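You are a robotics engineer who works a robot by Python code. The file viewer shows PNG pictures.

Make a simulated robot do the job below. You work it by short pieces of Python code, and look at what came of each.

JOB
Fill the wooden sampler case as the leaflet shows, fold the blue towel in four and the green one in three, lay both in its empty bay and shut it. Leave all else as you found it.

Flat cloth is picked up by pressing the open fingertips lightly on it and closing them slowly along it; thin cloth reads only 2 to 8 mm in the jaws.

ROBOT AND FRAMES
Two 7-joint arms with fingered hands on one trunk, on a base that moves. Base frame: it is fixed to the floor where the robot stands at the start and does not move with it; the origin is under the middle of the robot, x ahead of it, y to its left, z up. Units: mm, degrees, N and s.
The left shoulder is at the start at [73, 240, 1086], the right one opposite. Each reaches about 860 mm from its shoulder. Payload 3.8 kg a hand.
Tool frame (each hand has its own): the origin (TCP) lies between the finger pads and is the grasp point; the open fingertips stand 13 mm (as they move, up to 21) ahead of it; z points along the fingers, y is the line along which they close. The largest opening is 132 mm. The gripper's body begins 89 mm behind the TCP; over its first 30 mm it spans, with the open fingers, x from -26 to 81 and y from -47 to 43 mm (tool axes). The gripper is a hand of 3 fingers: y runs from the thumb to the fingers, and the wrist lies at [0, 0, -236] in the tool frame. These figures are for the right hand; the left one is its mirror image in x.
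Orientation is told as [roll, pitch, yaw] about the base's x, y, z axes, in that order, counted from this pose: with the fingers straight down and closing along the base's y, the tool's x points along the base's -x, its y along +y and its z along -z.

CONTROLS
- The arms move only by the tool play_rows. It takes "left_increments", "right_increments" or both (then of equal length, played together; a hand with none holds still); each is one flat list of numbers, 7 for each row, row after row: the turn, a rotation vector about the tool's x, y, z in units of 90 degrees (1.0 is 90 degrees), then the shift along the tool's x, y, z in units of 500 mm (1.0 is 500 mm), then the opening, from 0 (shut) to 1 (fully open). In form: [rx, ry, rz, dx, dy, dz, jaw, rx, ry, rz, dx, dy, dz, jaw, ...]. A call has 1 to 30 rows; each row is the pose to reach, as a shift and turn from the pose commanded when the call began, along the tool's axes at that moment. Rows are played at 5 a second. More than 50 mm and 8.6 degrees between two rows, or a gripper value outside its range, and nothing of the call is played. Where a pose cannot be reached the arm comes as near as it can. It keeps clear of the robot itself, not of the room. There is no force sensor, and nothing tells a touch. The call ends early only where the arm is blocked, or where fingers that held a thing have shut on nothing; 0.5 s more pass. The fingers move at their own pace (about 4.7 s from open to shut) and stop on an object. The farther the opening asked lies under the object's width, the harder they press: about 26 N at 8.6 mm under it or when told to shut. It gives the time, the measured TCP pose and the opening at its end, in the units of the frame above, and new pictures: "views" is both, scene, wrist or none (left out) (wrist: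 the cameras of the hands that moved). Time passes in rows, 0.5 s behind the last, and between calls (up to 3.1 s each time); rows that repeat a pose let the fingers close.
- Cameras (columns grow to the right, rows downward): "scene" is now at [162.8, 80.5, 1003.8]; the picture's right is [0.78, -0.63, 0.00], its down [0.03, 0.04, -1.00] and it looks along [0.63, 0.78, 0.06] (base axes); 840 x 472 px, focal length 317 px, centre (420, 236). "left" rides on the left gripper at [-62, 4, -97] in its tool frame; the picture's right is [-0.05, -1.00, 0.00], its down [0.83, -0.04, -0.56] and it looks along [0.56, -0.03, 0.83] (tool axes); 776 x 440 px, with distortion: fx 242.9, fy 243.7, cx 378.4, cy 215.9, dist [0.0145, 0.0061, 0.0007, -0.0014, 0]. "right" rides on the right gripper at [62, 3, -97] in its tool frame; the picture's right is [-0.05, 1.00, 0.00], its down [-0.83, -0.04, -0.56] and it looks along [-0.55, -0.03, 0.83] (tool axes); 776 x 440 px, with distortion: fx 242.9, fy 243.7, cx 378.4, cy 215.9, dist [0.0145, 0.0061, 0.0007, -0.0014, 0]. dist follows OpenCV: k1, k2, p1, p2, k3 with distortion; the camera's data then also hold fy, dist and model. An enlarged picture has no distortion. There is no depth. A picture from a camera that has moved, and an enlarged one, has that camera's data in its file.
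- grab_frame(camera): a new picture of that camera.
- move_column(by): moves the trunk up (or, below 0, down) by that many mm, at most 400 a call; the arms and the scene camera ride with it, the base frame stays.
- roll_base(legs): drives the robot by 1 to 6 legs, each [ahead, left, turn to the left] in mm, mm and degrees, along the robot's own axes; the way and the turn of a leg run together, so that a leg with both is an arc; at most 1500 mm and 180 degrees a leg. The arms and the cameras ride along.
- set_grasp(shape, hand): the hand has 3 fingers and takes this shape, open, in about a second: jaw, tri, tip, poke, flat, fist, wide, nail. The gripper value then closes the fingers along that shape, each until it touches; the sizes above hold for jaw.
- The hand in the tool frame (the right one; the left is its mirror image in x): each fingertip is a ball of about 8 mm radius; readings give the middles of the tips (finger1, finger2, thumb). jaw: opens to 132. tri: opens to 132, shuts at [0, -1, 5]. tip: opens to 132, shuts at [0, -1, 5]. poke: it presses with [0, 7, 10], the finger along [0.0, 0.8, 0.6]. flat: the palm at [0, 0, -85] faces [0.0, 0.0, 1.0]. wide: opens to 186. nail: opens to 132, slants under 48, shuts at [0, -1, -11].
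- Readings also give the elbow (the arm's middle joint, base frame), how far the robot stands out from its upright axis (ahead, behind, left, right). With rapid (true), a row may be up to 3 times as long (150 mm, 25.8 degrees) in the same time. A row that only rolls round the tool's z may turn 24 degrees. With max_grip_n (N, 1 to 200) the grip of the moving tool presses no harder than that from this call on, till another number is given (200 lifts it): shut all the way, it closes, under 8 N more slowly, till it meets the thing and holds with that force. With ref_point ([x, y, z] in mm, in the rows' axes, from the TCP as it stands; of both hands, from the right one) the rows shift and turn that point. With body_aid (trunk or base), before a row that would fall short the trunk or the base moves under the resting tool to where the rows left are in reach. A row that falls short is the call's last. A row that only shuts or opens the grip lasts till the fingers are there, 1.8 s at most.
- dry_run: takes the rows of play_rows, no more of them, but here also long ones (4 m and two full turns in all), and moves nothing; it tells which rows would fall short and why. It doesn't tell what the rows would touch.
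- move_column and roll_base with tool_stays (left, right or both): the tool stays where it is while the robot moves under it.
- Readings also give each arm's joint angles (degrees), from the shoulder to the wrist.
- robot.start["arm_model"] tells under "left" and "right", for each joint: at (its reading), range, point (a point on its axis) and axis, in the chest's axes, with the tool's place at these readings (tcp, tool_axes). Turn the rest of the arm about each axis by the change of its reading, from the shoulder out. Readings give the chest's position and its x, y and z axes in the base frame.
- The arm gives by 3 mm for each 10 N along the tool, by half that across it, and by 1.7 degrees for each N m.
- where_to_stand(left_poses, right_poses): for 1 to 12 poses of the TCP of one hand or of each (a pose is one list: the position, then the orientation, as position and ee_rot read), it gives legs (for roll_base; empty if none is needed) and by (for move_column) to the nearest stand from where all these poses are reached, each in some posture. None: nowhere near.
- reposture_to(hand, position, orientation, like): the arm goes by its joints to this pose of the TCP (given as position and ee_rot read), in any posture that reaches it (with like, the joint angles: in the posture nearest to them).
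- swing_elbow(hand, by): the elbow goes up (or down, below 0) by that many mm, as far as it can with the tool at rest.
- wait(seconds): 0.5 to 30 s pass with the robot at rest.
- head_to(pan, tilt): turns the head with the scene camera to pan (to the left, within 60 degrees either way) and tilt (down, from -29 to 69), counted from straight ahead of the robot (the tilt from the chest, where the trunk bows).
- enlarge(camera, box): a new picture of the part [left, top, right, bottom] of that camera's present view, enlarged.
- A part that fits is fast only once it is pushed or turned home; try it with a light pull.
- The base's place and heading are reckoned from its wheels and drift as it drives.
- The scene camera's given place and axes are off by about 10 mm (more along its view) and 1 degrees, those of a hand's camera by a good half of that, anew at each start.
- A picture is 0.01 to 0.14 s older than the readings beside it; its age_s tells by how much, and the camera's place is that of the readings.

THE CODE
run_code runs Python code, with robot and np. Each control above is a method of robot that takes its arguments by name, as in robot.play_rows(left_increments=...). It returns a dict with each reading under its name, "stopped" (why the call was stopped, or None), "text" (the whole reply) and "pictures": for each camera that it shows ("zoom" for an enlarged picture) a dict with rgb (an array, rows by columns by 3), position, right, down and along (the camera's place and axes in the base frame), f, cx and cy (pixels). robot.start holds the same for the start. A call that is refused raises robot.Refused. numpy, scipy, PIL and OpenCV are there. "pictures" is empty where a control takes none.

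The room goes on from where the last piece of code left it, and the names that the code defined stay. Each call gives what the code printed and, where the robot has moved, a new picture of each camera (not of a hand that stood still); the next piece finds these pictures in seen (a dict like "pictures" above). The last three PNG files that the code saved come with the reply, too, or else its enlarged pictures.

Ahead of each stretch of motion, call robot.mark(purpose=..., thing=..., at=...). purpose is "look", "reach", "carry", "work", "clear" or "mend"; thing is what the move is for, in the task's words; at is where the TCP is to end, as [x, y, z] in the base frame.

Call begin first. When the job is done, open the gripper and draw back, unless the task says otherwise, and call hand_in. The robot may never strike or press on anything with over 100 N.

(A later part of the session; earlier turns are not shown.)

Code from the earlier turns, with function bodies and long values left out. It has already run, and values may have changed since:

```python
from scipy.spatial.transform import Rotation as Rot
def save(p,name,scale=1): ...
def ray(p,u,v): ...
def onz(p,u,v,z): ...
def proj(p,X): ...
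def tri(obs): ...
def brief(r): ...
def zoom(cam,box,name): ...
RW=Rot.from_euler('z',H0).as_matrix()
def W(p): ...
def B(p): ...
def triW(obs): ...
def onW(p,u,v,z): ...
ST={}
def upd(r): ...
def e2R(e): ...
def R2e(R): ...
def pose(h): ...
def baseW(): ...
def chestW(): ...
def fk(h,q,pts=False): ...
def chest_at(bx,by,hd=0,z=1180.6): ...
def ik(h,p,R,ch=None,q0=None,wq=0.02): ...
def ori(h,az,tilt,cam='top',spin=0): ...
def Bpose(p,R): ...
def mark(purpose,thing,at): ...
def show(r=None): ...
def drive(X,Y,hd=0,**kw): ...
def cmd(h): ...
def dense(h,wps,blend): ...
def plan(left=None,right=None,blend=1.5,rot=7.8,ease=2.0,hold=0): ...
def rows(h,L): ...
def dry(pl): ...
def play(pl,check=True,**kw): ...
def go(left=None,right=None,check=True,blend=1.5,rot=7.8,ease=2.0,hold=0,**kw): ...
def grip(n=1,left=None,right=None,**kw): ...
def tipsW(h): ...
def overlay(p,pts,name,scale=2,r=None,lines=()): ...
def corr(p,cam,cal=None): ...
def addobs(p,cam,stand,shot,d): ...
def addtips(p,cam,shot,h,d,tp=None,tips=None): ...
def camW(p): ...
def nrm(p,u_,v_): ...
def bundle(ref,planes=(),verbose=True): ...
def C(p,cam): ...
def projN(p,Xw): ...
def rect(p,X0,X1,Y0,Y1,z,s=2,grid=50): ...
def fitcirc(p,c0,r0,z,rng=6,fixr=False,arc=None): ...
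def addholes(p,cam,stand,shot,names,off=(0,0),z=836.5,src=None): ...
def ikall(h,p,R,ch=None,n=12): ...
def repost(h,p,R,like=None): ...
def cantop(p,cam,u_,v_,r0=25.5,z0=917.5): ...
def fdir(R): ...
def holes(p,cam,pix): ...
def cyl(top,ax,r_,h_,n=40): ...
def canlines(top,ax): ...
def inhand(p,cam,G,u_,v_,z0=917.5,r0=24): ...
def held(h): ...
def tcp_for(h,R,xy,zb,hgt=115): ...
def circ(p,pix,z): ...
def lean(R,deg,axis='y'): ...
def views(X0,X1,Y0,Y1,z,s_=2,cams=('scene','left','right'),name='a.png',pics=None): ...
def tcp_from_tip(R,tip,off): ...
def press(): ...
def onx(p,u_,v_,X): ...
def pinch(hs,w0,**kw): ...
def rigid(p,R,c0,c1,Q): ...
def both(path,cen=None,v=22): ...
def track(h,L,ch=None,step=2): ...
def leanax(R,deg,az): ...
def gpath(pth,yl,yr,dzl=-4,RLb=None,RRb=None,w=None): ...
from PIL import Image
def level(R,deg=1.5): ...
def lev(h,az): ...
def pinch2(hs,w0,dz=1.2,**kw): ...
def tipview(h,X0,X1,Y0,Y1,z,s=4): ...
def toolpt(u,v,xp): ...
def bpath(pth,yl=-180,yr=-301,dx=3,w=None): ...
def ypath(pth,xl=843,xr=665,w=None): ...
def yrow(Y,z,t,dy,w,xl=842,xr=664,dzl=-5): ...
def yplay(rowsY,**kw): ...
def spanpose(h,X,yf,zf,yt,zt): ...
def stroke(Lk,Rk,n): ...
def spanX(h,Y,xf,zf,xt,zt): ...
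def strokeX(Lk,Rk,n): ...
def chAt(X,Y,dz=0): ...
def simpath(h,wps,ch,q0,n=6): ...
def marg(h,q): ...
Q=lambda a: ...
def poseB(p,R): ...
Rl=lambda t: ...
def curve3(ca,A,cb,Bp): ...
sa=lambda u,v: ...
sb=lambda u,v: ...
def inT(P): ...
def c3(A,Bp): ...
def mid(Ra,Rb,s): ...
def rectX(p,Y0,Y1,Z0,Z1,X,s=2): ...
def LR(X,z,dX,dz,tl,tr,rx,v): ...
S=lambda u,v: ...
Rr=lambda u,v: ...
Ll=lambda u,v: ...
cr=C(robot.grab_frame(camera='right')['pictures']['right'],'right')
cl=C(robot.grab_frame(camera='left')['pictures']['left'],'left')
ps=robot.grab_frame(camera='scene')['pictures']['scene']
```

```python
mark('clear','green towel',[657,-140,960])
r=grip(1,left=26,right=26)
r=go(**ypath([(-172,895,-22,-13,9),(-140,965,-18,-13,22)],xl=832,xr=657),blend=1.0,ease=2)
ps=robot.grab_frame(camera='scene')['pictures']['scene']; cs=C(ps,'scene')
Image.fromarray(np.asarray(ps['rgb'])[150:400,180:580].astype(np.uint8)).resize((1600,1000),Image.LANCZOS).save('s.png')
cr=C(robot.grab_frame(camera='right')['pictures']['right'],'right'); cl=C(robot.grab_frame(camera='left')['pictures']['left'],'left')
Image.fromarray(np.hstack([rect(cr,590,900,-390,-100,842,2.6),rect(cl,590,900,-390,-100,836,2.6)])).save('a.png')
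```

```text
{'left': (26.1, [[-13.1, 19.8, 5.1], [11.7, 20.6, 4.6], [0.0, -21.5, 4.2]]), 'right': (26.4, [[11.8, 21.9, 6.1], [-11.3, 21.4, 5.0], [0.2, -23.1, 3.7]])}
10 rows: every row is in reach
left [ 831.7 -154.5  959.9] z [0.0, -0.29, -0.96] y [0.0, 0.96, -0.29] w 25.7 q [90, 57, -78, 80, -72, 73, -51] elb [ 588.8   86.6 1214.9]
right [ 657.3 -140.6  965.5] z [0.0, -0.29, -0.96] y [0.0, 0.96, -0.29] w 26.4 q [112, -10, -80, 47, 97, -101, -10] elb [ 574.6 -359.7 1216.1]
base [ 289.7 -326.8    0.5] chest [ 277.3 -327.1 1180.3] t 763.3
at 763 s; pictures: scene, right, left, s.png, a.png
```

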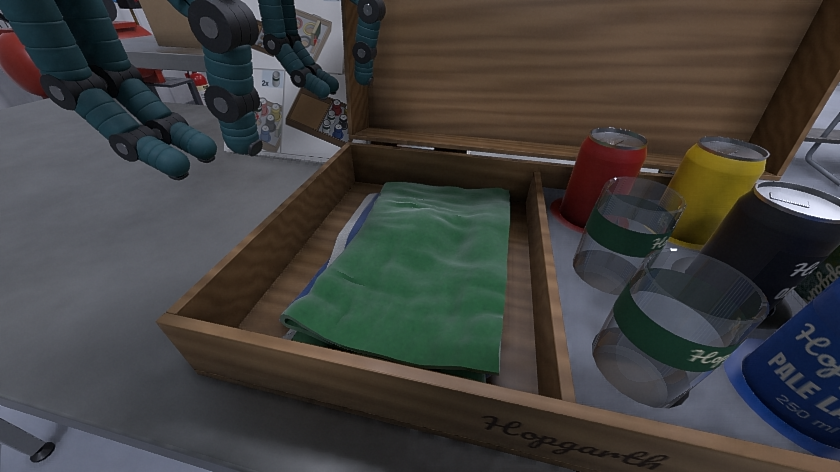

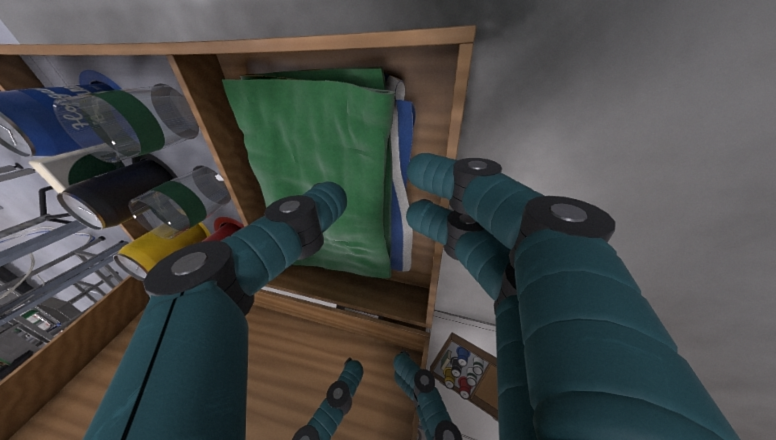

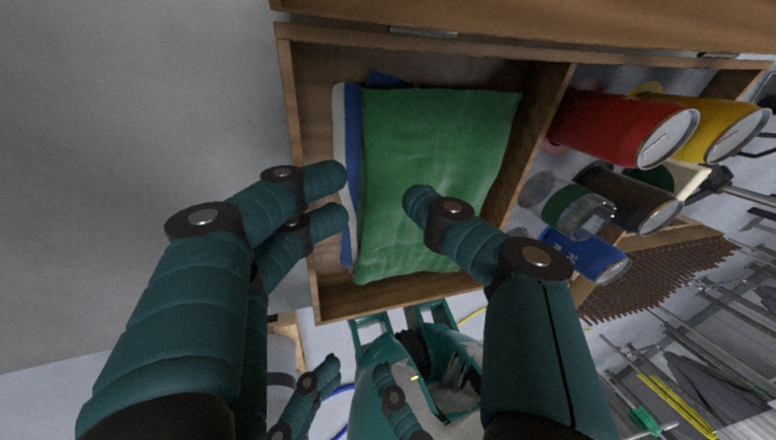

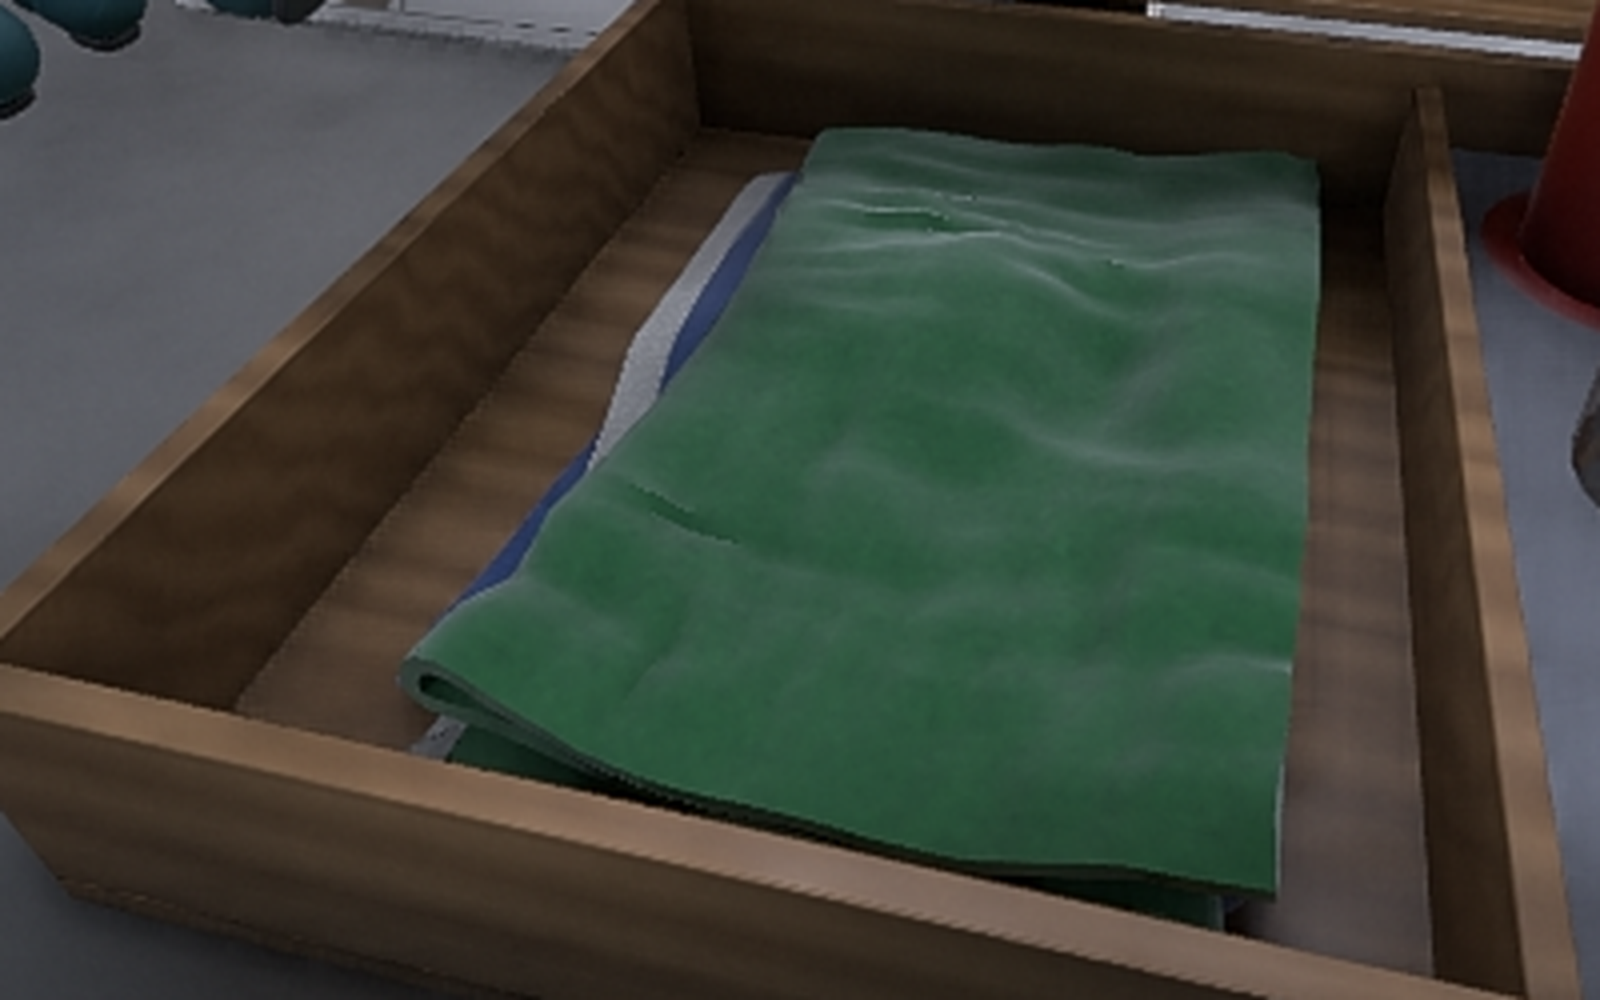

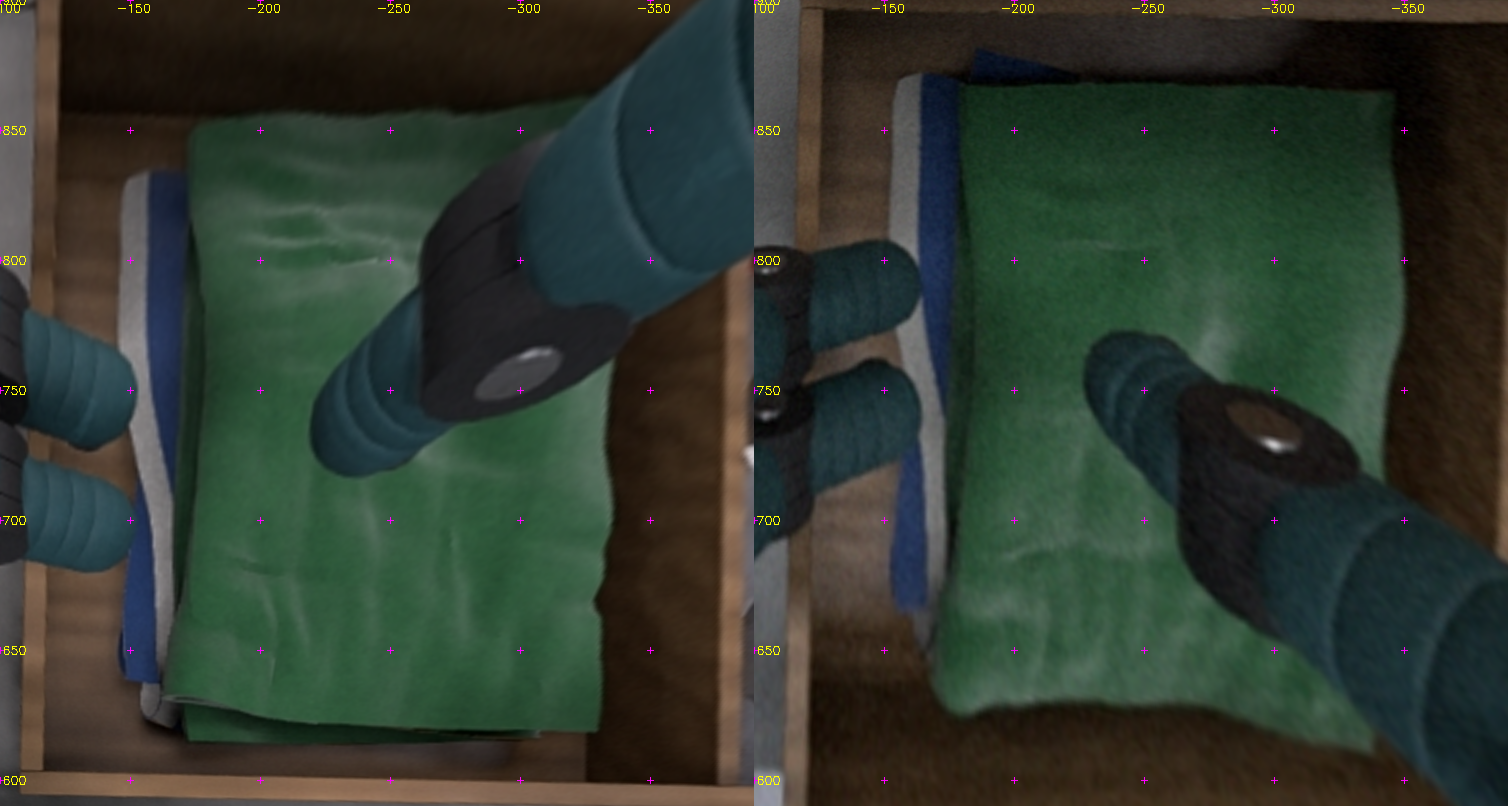

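```python
mark('look','lid of the sampler case',pose('right')[0])
r=upd(robot.head_to(pan=-4,tilt=10)); ps=r['pictures']['scene']; cs=C(ps,'scene'); save(ps,'s.png',2)
```

```text
at 765 s; pictures: scene, s.png
```

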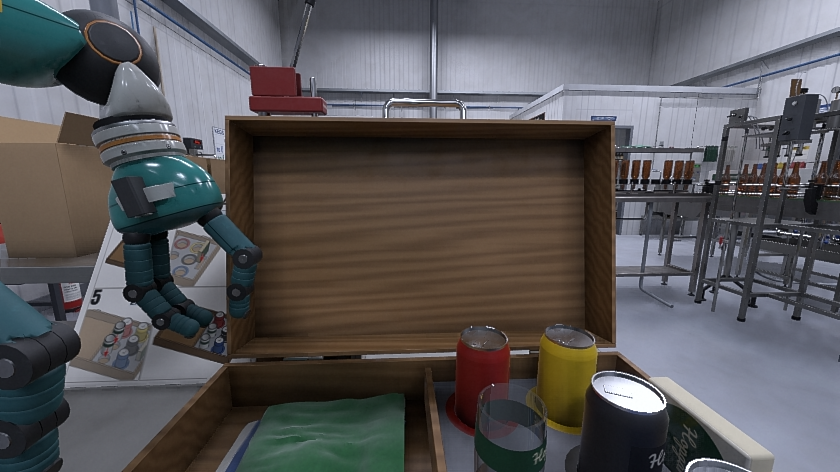

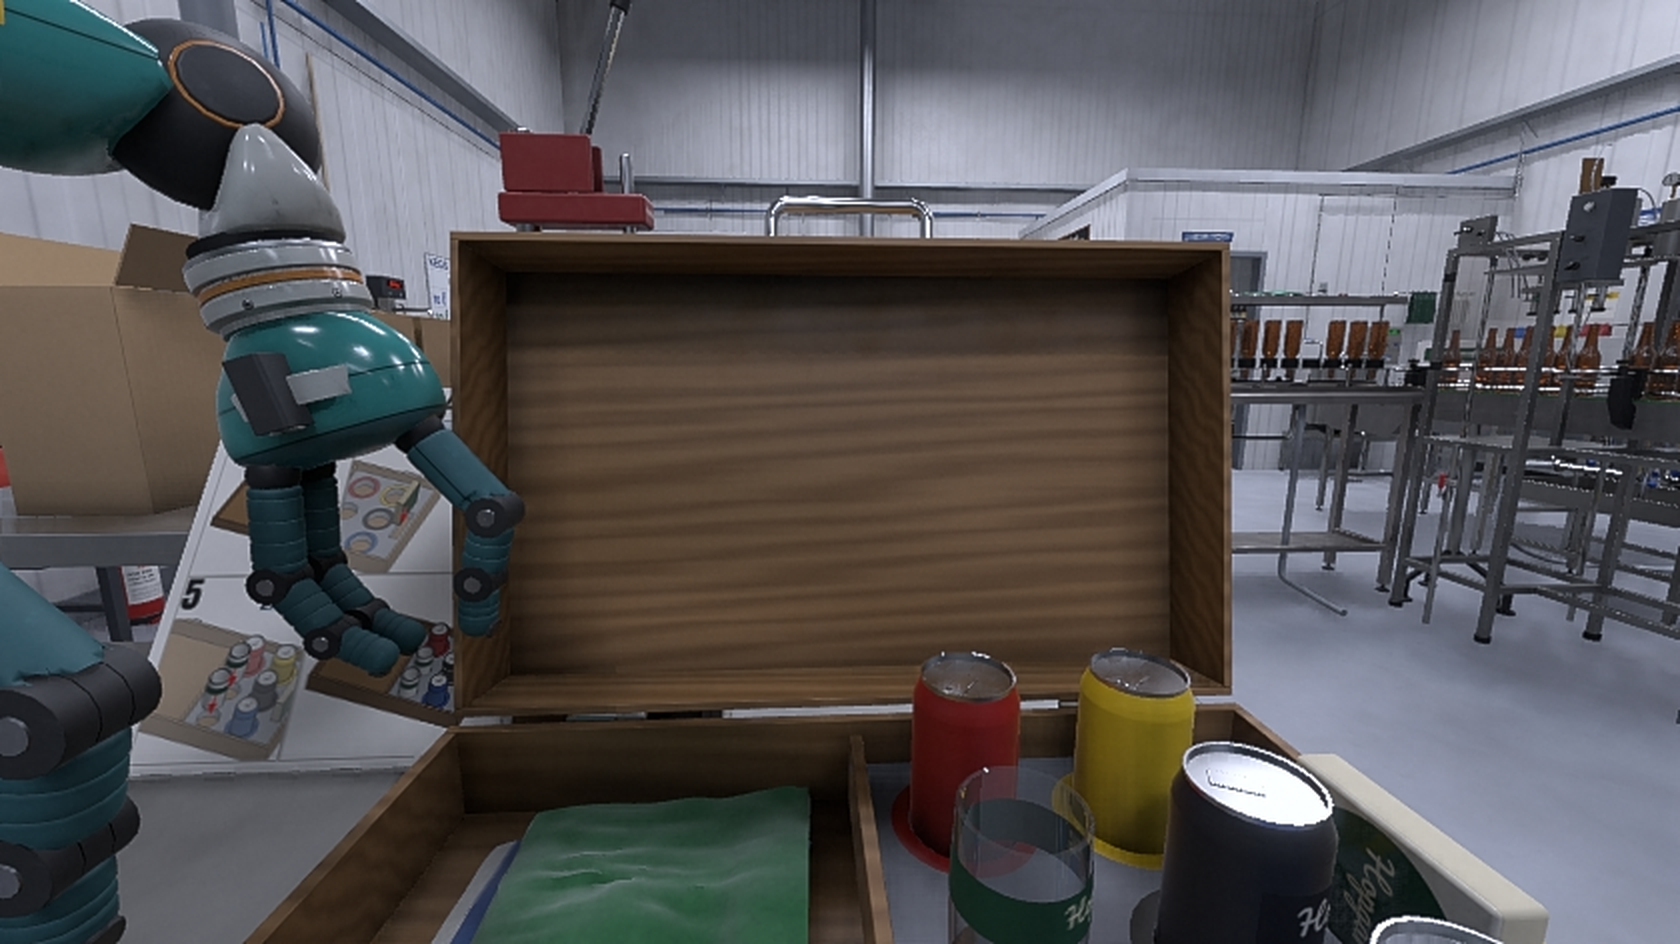

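```python
z1=zoom('scene',[360,80,490,150],'z1.png'); z2=zoom('scene',[200,320,400,400],'z2.png'); z3=zoom('scene',[500,320,700,420],'z3.png')
print(W(ps['position']))
```

```text
[ 507.  -332.5 1092.2]
at 765 s; pictures: z1.png, z2.png, z3.png
```

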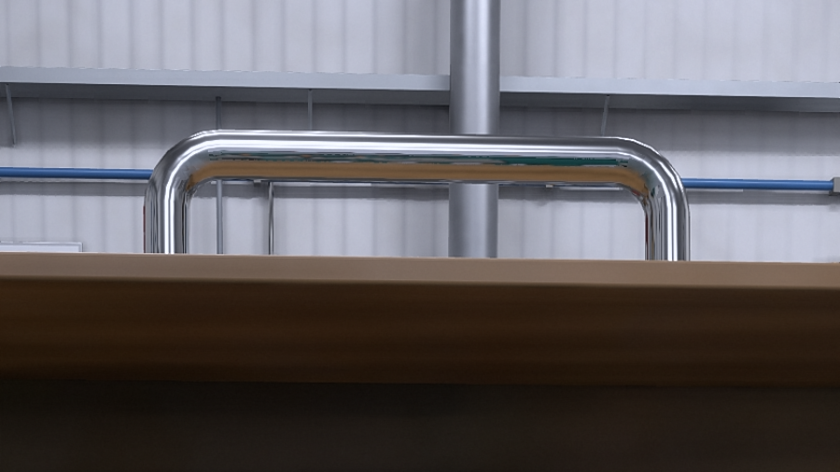

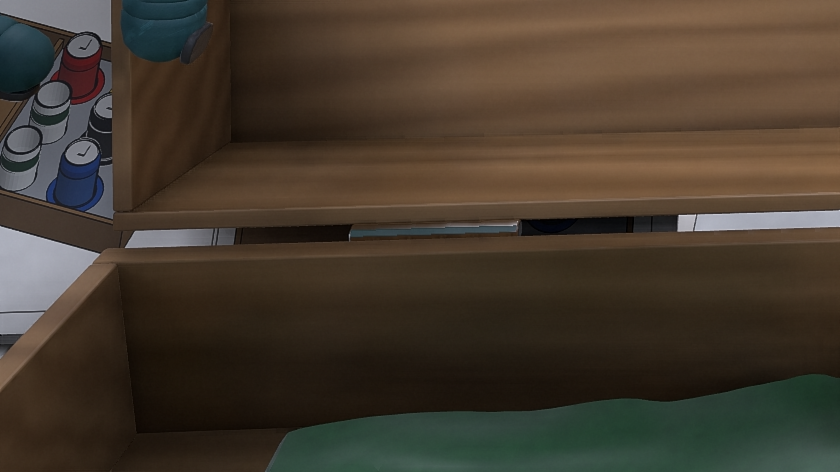

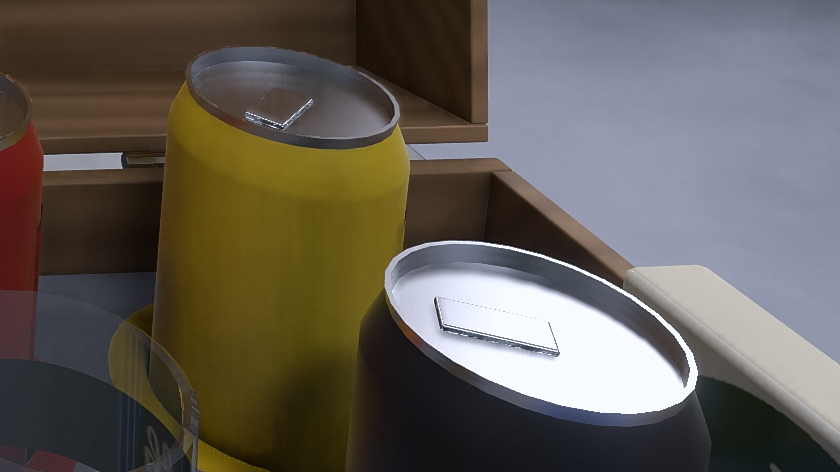

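```python
c1,c2,c3_=[C(z,'scene') for z in (z1,z2,z3)]
BL=onW(c2,103,250,866); BR=onW(c3_,497,158,866); print('back rim corners',BL.round(1),BR.round(1),np.linalg.norm(BL-BR))
eY=(BL-BR)/np.linalg.norm(BL-BR); eX=np.cross(eY,[0,0,1.]); print(eX,np.degrees(np.arctan2(eX[1],eX[0])))
def onplane(p,u,v,P0,n):
    o,d=ray(p,u,v); o=W(o); d=RW.T@d; return o+d*((P0-o)@n)/(d@n)
MID=(BL+BR)/2
def loc(P): return np.array([(P-MID)@eX,(P-MID)@eY,P[2]-866]).round(1)
for nm,p,u,v,P0 in [('TL',cs,225.5,115.7,BL),('TR',cs,614.5,120.7,BR),('bL',c2,114,229,BL),('bR',c3_,487,140,BR),('inner TL',cs,253.5,136.5,BL-8*eY),('inner TR',cs,584,139,BR+8*eY),('inner bL',c2,232,142,BL-8*eY)]:
    P=onplane(p,u,v,P0,eY); print(nm,P.round(),loc(P))
for dx in (90,100,110,120):
    print(dx,[loc(onplane(c1,u,v,MID+dx*eX,eX)).tolist() for u,v in [(166,240),(668,245),(420,132),(420,182)]])
```

```text
back rim corners [ 908.  -112.8  866. ] [ 895.2 -628.5  866. ] 515.789418231047
[ 1. -0.  0.] -1.4201021091204535
TL [ 969. -114. 1175.] [ 61.1 257.9 309.1]
TR [ 953. -630. 1174.] [  57.7 -257.9  308.3]
bL [ 915. -113.  869.] [  6.7 257.9   2.9]
bR [ 901. -629.  869.] [   5.4 -257.9    3.3]
inner TL [1026. -124. 1157.] [117.9 249.9 290.9]
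inner TR [1010. -623. 1157.] [ 114.8 -249.9  291.3]
inner bL [ 975. -123.  865.] [ 67.2 249.9  -0.5]
90 [[90.0, 54.5, 317.2], [90.0, -55.6, 317.6], [90.0, -0.7, 340.2], [90.0, -0.8, 329.9]]
100 [[100.0, 55.0, 319.1], [100.0, -57.5, 319.5], [100.0, -1.4, 342.6], [100.0, -1.5, 332.1]]
110 [[110.0, 55.5, 321.1], [110.0, -59.4, 321.4], [110.0, -2.2, 345.0], [110.0, -2.2, 334.3]]
120 [[120.0, 55.9, 323.0], [120.0, -61.3, 323.3], [120.0, -2.9, 347.4], [120.0, -2.9, 336.5]]
at 765 s; pictures: none, as the robot has not moved
```

```python
Rcase=Rot.from_euler('z',-1.42,degrees=True).as_matrix()
HG=MID+4*eX
def barAt(th,rad=350.,a0=5.6,H=None):
    H=HG if H is None else H
    a=np.radians(th+a0); return H-rad*np.cos(a)*eX+np.array([0,0,rad*np.sin(a)])
def RH(t): return Rcase@lean(ori('right',-90,0),-t)
def tcpAt(th,t,dz=15,**k): return barAt(th,**k)+dz*RH(t)[:,2]
cp_,cR_=chestW(); b_=baseW()
wpA=[pose('right'),([740,-300,1130],lean(ori('right',-130,0),-15)),([850,-365,1270],RH(38)),(tcpAt(100,47)-70*RH(47)[:,2],RH(47))]+[(tcpAt(th,47),RH(47)) for th in (100,85,70,58)]
o=simpath('right',wpA,(cp_,cR_),ST['right_joint angles'])
for x in o: print(x)
q=o[-1][0]
for X in (220,150,80):
    q,e,el=ik('right',tcpAt(58,47),RH(47),(cp_+[X-b_[0],0,0],cR_),q,0.05); print(X,q.round(),e,el.round())
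for x in simpath('right',[(tcpAt(th,t),RH(t)) for th,t in ((58,47),(40,48),(20,52),(0,58))],(cp_+[80-b_[0],0,0],cR_),q): print(x)
print(barAt(100),barAt(0),ST['stands out'])
```

```text
([121, 38, -80, 93, 102, -87, -58], 0, [609.0, -591.0, 1348.0])
([131, 46, -84, 84, 91, -83, -111], 0, [571.0, -623.0, 1400.0])
([124, 40, -89, 70, 79, -70, -117], 0, [600.0, -598.0, 1363.0])
([119, 33, -90, 58, 77, -64, -122], 0, [621.0, -573.0, 1325.0])
([123, 44, -89, 85, 75, -72, -106], 0, [597.0, -625.0, 1361.0])
([127, 50, -88, 107, 74, -78, -91], 0, [577.0, -652.0, 1380.0])
([129, 51, -89, 121, 74, -82, -78], 0, [568.0, -655.0, 1391.0])
220 [126.  49. -91. 108.  72. -76. -87.] 0.0 [ 512. -649. 1373.]
150 [122.  45. -92.  93.  71. -71. -98.] 0.0 [ 458. -631. 1355.]
80 [ 119.   39.  -91.   74.   73.  -66. -110.] 0.0 [ 406. -600. 1332.]
([117, 45, -94, 102, 62, -71, -87], 0, [400.0, -636.0, 1328.0])
([109, 41, -99, 119, 43, -80, -65], 0, [418.0, -629.0, 1281.0])
([96, 30, -110, 117, 22, -89, -50], 0, [435.0, -595.0, 1187.0])
[ 999.7 -373.1 1203.1] [ 557.3 -362.1  900.2] [630.0, 280.0, 480.0, 320.0]
at 765 s; pictures: none, as the robot has not moved
```

```python
mark('reach','handle of the lid',tcpAt(100,47))
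RLrest=ori('left',30,10)
r=go(left=[([790,-30,985],mid(cmd('left')[1],RLrest,0.5),26,30),([700,20,1000],mid(cmd('left')[1],RLrest,0.85),26,30),([670,30,1005],RLrest,26,30)],
     right=[([735,-300,1130],lean(ori('right',-130,0),-15),26,36),([850,-365,1265],RH(38),26,36),(tcpAt(100,47)-70*RH(47)[:,2],RH(47),26,24)])
ps=robot.grab_frame(camera='scene')['pictures']['scene']; cs=C(ps,'scene')
pr_=robot.grab_frame(camera='right')['pictures']['right']; cr=C(pr_,'right'); save(pr_,'r.png',2)
z1=zoom('scene',[330,40,520,147],'z1.png')
```

```text
20 rows: every row is in reach
left [ 669.6   29.  1004.6] z [0.15, 0.09, -0.98] y [-0.5, 0.87, -0.0] w 25.7 q [92, 97, -82, 126, -88, 78, -10] elb [ 413.7  207.  1281.9]
right [ 959.7 -373.2 1240.7] z [0.73, -0.01, -0.68] y [-0.68, 0.02, -0.73] w 26.4 q [116, 39, -73, 70, 68, -79, -119] elb [ 616.8 -603.9 1326.3]
base [ 289.7 -326.8    0.5] chest [ 276.8 -327.2 1180.7] t 769.0
at 769 s; pictures: scene, right, left, r.png, z1.png
```

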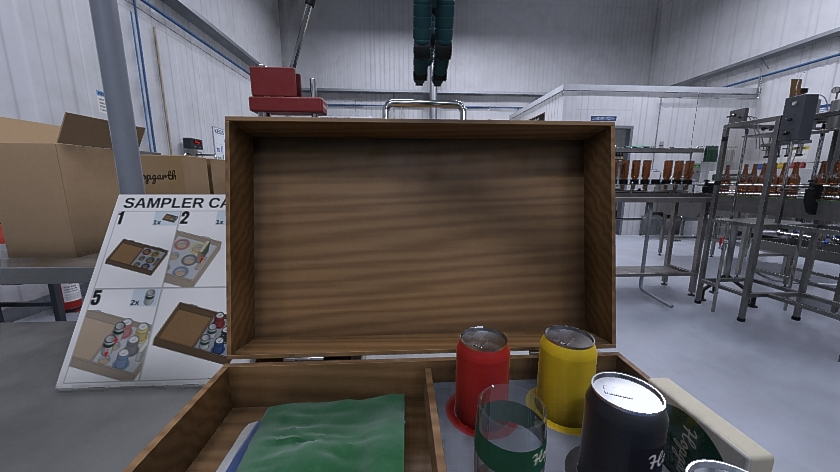

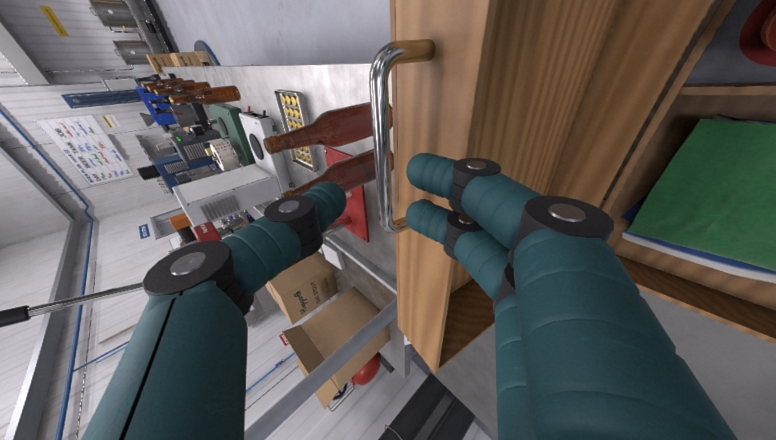

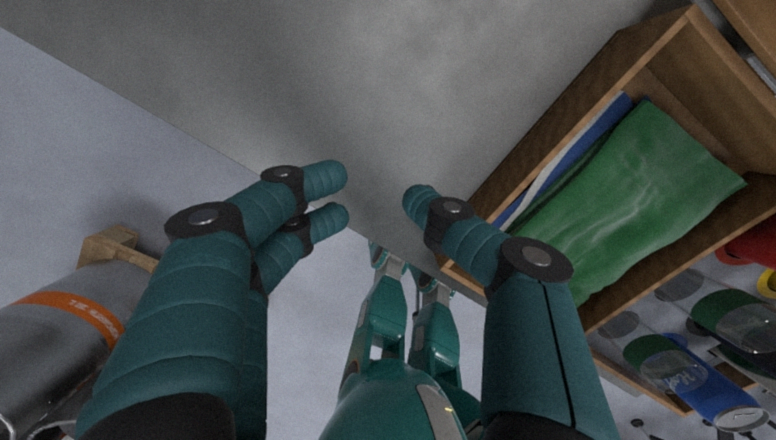

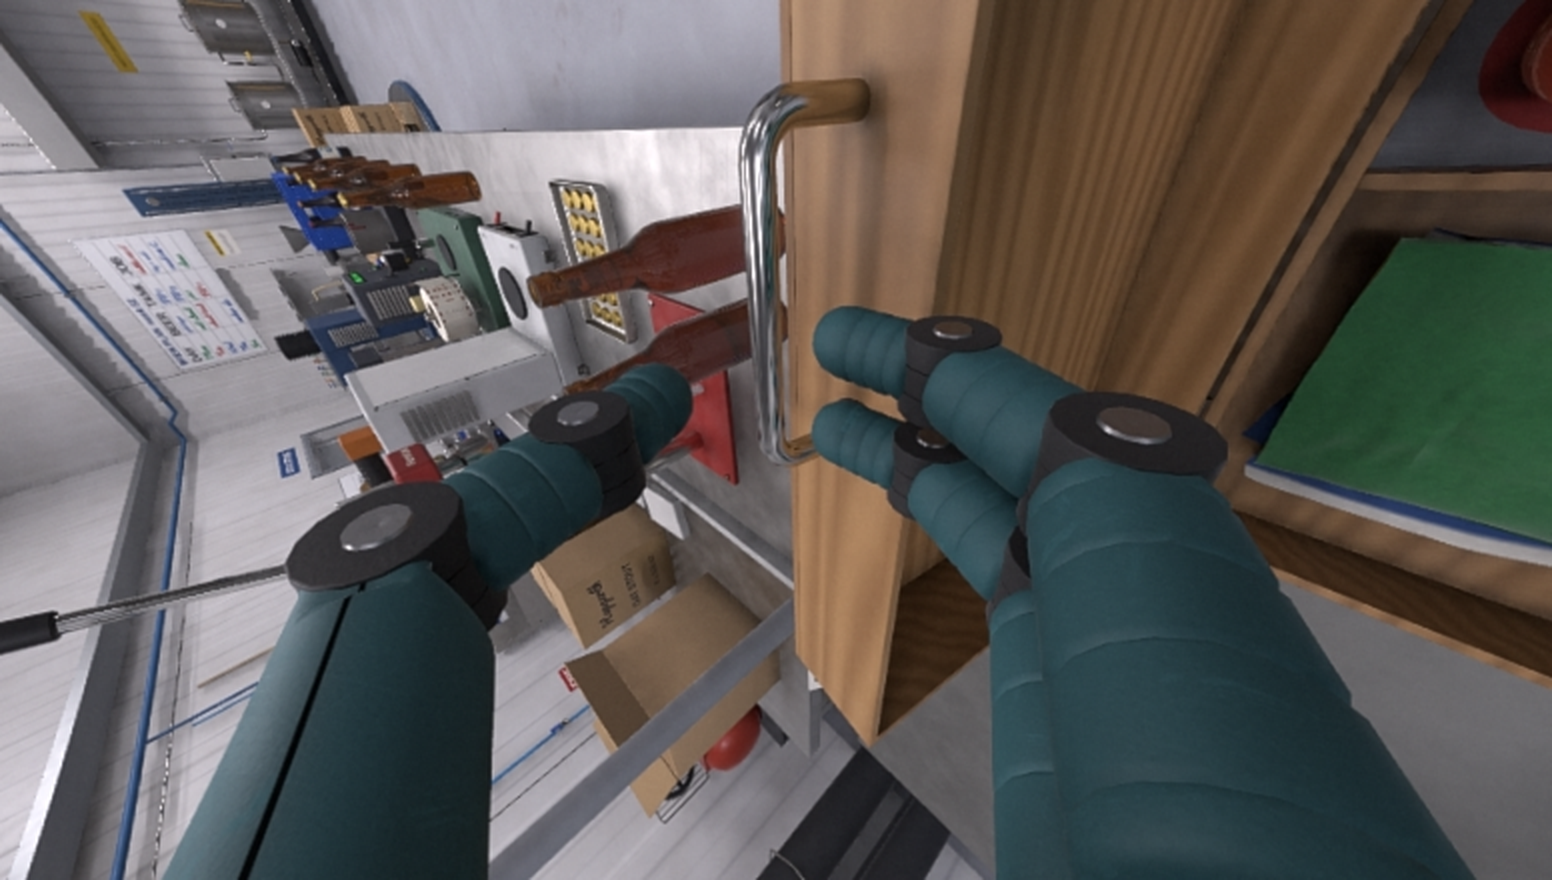

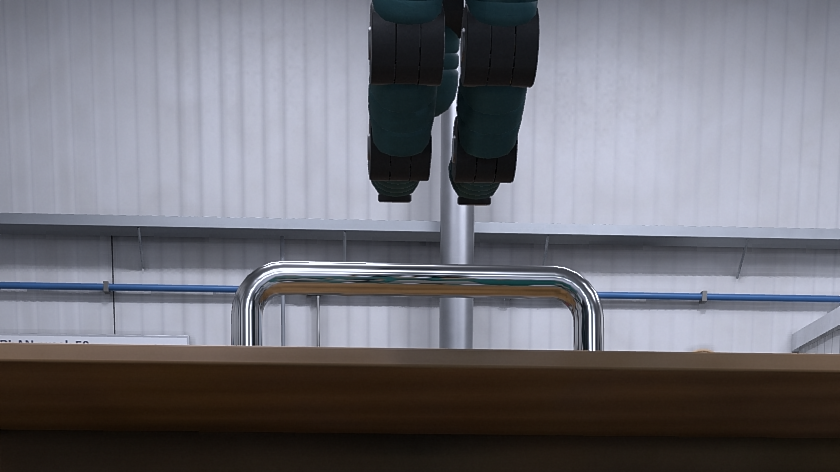

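```python
c1=C(z1,'scene'); pR,RR_=pose('right')
h2=lambda u,v:(cr,u/2-0.25,v/2-0.25)
Hr,e1=triW([(c1,579,289),h2(772,112)]); Hl,e2=triW([(c1,255,285),h2(778,452)]); TLp,e3=triW([(cs,225.5,116.5),h2(870,745)])
print(Hr.round(1),e1,inT(Hr)); print(Hl.round(1),e2,inT(Hl)); print(TLp.round(1),e3,loc(TLp))
# bar: plane from each camera
def pl_n(c,a,b):
    o,d1=ray(c,*a); _,d2=ray(c,*b); n=np.cross(d1,d2); n/=np.linalg.norm(n); return W(o),RW.T@n
o1,n1=pl_n(c1,(300,278.5),(540,282)); o2,n2=pl_n(cr,(758/2-.25,180/2-.25),(770/2-.25,420/2-.25))
Ym=(Hr[1]+Hl[1])/2
BAR=np.linalg.solve(np.array([n1,n2,[0,1,0]]),[n1@o1,n2@o2,Ym]); print('bar',BAR.round(1),loc(BAR),inT(BAR),np.cross(n1,n2)/np.linalg.norm(np.cross(n1,n2)))
# face: rim edge and top-panel edge, foot of the leg
nf=np.array([np.cos(np.radians(80)),0,np.sin(np.radians(80))])
for nm,uv in (('foot',(850,100)),('rim edge',(965,100)),('panel edge',(792,100))):
    P=onplane(cr,uv[0]/2-.25,uv[1]/2-.25,TLp,Rcase@nf); print(nm,P.round(),loc(P),inT(P))
print('bar above face',(BAR-TLp)@(Rcase@nf))
print(tipsW('right'), onx(c1,395,185,951))
```

```text
[ 991.5 -425.3 1199.3] [0.1, 0.1] [52.  8. 52.]
[ 997. -321. 1200.] [0.4, 0.4] [-53.   6.  54.]
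[ 963.  -116.7 1174.8] [1.1, 1.1] [ 55.1 255.4 308.8]
bar [ 996.6 -373.2 1202.1] [ 95.   -0.2 336.1] [-1.  3. 53.] [-0. -1. -0.]
foot [ 992. -426. 1168.] [ 91.9 -53.4 302.3] [53. 30. 74.]
rim edge [ 954. -424. 1175.] [ 54.1 -52.  309. ] [51. 51. 42.]
panel edge [1019. -428. 1164.] [119.1 -54.3 297.5] [54. 15. 97.]
bar above face 33.79267371245143
[array([ 950.1, -385.4, 1221.5]), array([ 949.1, -361.6, 1221.7]), array([ 978.2, -373.9, 1255.1])] [ 951.  -362.5 1217.5]
at 769 s; pictures: none, as the robot has not moved
```

```python
for nm,uv,x in (('dist joint',(476,165),22),('knuckle',(568,214),24),('thumb dist',(289,205),10),('thumb knuckle',(188,263),12)):
    P=onplane(cr,*uv,pR+x*RR_[:,0],RR_[:,0]); print(nm,inT(P))
print(ST['right_fingertips'])
KW=dict(rad=348.,a0=5.15,H=HG+[0,1.5,0]); print(barAt(100,**KW))
for t in (47,44,41):
    print(t,dry(plan(right=[(tcpAt(100,t,13,**KW),RH(t),20,20)])), ik('right',tcpAt(100,t,13,**KW),RH(t))[:2])
```

```text
dist joint [ 22.  34. -17.]
knuckle [ 24.  42. -49.]
thumb dist [ 10. -30. -16.]
thumb knuckle [ 12. -46. -46.]
[[12.5, 20.4, 6.2], [-11.3, 21.4, 5.0], [0.2, -23.1, 3.7]]
[ 996.5 -371.5 1201.9]
6 rows: every row is in reach
47 True (array([ 112.3,   33.1,  -76.4,   59.2,   66.8,  -71.1, -123.4]), 0.0)
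6 rows: every row is in reach
44 True (array([ 112.9,   31.4,  -75.6,   54.7,   69.9,  -72.6, -127.2]), 0.0)
6 rows: every row is in reach
41 True (array([ 113.5,   29.4,  -74.8,   49.6,   72.7,  -74.2, -131.2]), 0.0)
at 769 s; pictures: scene
```

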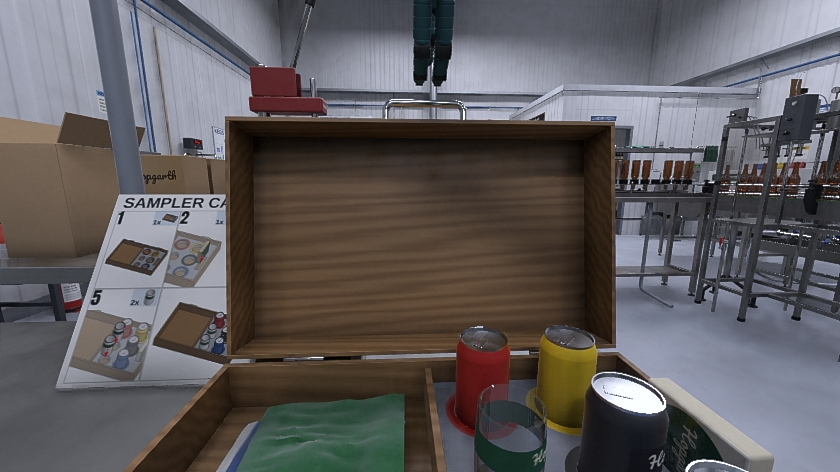

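```python
KW=dict(rad=348.,a0=5.15,H=HG+[0,0,0])
R41=RH(41); yv=R41[:,1]
mark('reach','handle of the lid',tcpAt(100,41,12,**KW))
r=go(right=[(tcpAt(100,41,-22,**KW)-2*yv,R41,20,16),(tcpAt(100,41,7,**KW)-2*yv,R41,20,10)],blend=0.8,ease=1.5)
print(press())
r=play({'right':[(tcpAt(100,41,9,**KW)-1*yv,R41,12/132),(tcpAt(100,41,11,**KW),R41,0),(tcpAt(100,41,12,**KW),R41,0),(tcpAt(100,41,12,**KW),R41,0)]},False); show(r)
print(press(),ST['right_fingertips'])
z1=zoom('scene',[330,50,520,157],'z1.png')
```

```text
7 rows: every row is in reach
left [ 669.7   28.9 1004.7] z [0.15, 0.09, -0.98] y [-0.5, 0.87, -0.0] w 25.7 q [93, 97, -82, 126, -88, 78, -10] elb [ 413.7  207.  1281.9]
right [1002.6 -375.1 1197.6] z [0.66, -0.02, -0.75] y [-0.75, 0.02, -0.66] w 20.1 q [113, 30, -73, 50, 71, -76, -132] elb [ 629.2 -560.7 1300.9]
base [ 289.7 -326.8    0.5] chest [ 276.9 -326.9 1180.6] t 770.7
{'left': [-0.3, -1.1, -0.3], 'right': [0.1, -1.9, -0.3]}
left [ 669.7   28.9 1004.6] z [0.15, 0.09, -0.98] y [-0.5, 0.87, -0.0] w 25.7 q [93, 97, -82, 126, -88, 78, -10] elb [ 413.7  207.  1281.9]
right [1004.6 -374.2 1193. ] z [0.66, -0.02, -0.75] y [-0.75, 0.02, -0.66] w 0.0 q [113, 30, -73, 50, 71, -75, -132] elb [ 630.6 -559.7 1298. ]
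base [ 289.7 -326.8    0.5] chest [ 276.9 -326.9 1180.6] t 771.9
{'left': [-0.3, -1.1, -0.4], 'right': [0.2, -1.0, 0.2]} [[12.1, 5.3, 5.4], [-11.4, 7.0, 5.5], [0.2, -5.9, 3.5]]
at 772 s; pictures: scene, right, z1.png
```

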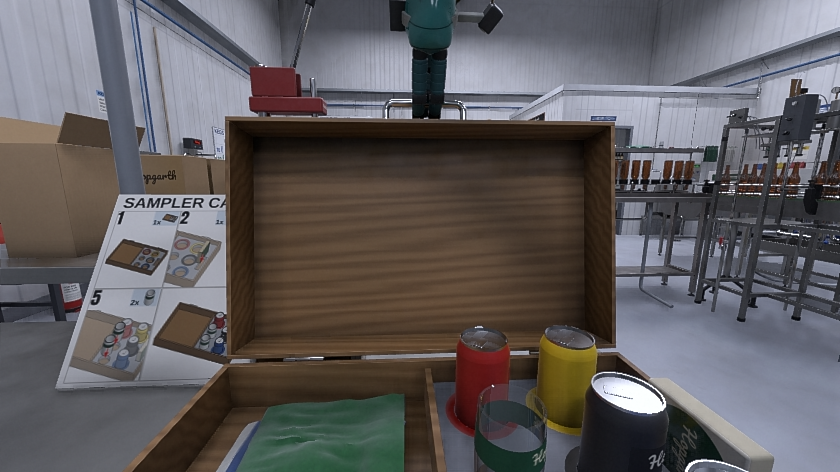

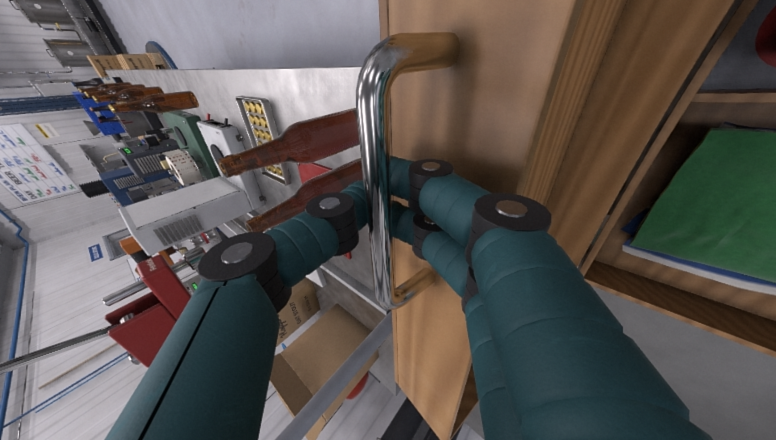

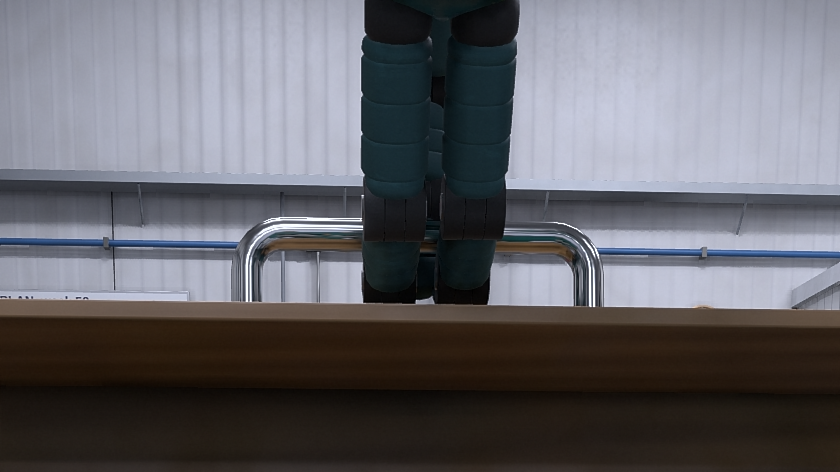

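```python
def arc(ths,ts,v,dz=12,**k): return [(tcpAt(th,t,dz,**{**KW,**k}),RH(t),0,v) for th,t in zip(ths,ts)]
mark('work','lid of the sampler case',tcpAt(0,56,12,**KW))
r=go(right=arc([97.5,95],[41.5,42],9),blend=0.8,ease=1.5)
print(press(),ST['right_fingertips'])
z2b=zoom('scene',[200,320,400,400],'z2.png'); print(onW(C(z2b,'scene'),103,250,866))
```

```text
5 rows: every row is in reach
left [ 669.9   29.  1004.5] z [0.15, 0.09, -0.98] y [-0.5, 0.87, -0.0] w 25.7 q [92, 97, -82, 126, -88, 78, -10] elb [ 413.7  207.  1281.9]
right [ 975.5 -373.8 1199.7] z [0.67, -0.02, -0.74] y [-0.74, 0.02, -0.67] w 0.0 q [112, 35, -73, 63, 70, -78, -124] elb [ 626.5 -589.7 1305. ]
base [ 289.7 -326.8    0.5] chest [ 277.1 -326.9 1180.6] t 773.3
{'left': [-0.1, -1.0, -0.5], 'right': [0.6, -1.4, 0.1]} [[11.5, 0.1, 2.7], [-12.2, 1.9, 3.5], [-0.4, -2.2, 2.3]]
[ 909.5 -112.3  866. ]
at 773 s; pictures: scene, right, z2.png
```

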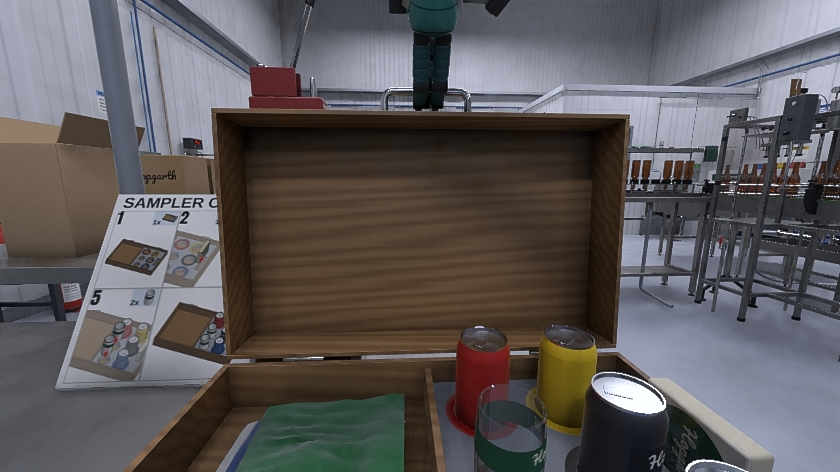

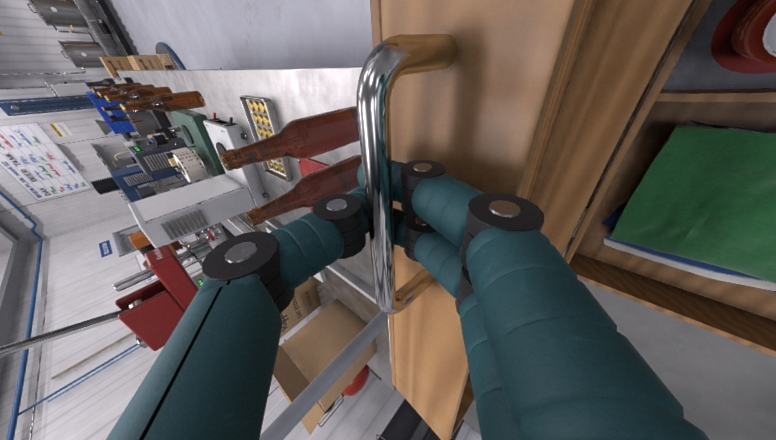

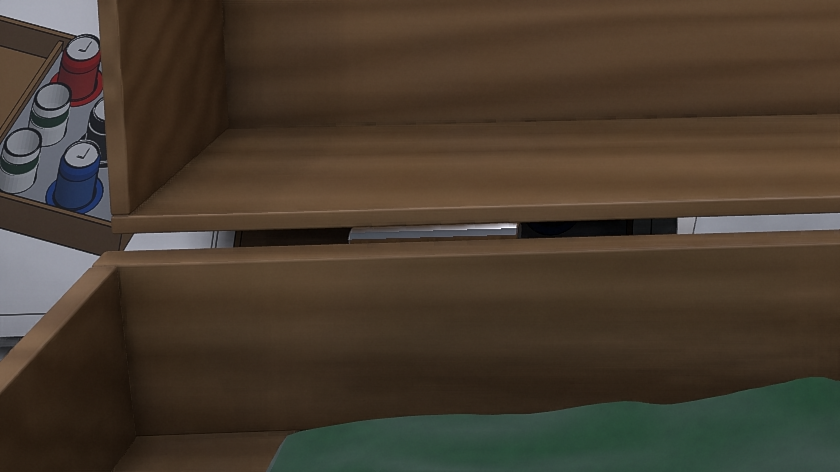

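```python
ths=np.linspace(90,60,7)
r=go(right=arc(ths,np.linspace(43,47,7),20,dz=14),blend=0.8,ease=2.5)
print(press(),ST['right_fingertips'])
```

```text
14 rows: every row is in reach
left [ 669.7   28.9 1004.6] z [0.15, 0.09, -0.98] y [-0.5, 0.87, -0.0] w 25.7 q [93, 97, -82, 126, -88, 78, -10] elb [ 413.7  207.  1281.9]
right [ 769.2 -368.2 1172.3] z [0.73, -0.02, -0.68] y [-0.68, 0.02, -0.73] w 0.0 q [115, 50, -72, 120, 68, -94, -84] elb [ 600.9 -663.7 1330. ]
base [ 289.8 -326.8    0.5] chest [ 277.3 -327.2 1180.3] t 776.5
{'left': [-0.3, -1.1, -0.4], 'right': [-0.5, -0.8, 0.1]} [[12.0, 3.6, 5.9], [-13.2, 3.6, 4.8], [-0.4, -4.7, 1.7]]
at 776 s; pictures: scene, right
```

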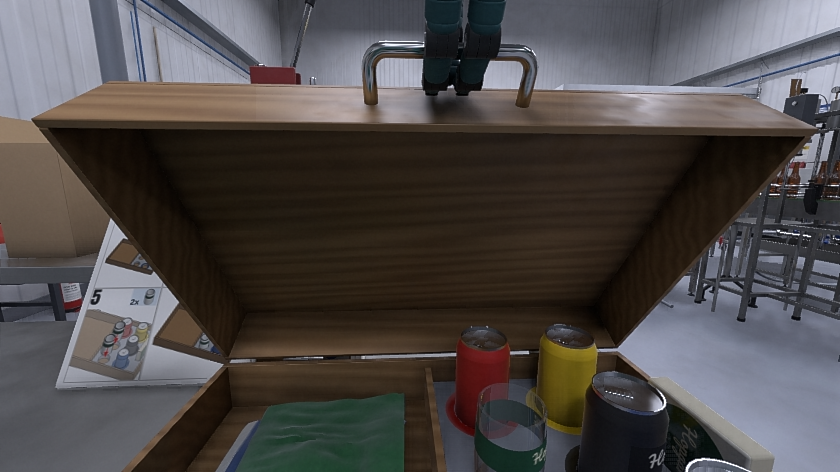

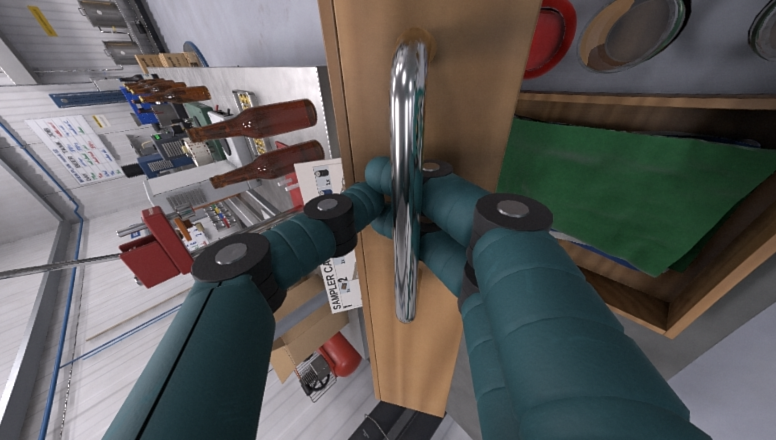

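```python
pk=pose('right')[0].copy()
r=drive(92,baseW()[1],baseW()[2],tool_stays='right'); show(r); print(r['stopped'], pose('right')[0]-pk)
ps=r['pictures']['scene']; cs=C(ps,'scene'); save(ps,'s.png',2)
```

```text
left [ 471.9   30.7 1004.9] z [0.15, 0.09, -0.98] y [-0.5, 0.86, -0.0] w 25.7 q [93, 97, -82, 126, -88, 78, -10] elb [ 216.8  208.1 1281.8]
right [ 769.7 -366.4 1172.5] z [0.73, -0.02, -0.68] y [-0.68, 0.02, -0.73] w 0.0 q [110, 38, -76, 75, 64, -75, -114] elb [ 431.4 -607.6 1294.9]
base [  92.2 -327.6    0.7] chest [  79.9 -326.  1180.1] t 780.8
None [0.5 1.7 0.2]
at 781 s; pictures: scene, left, s.png
```

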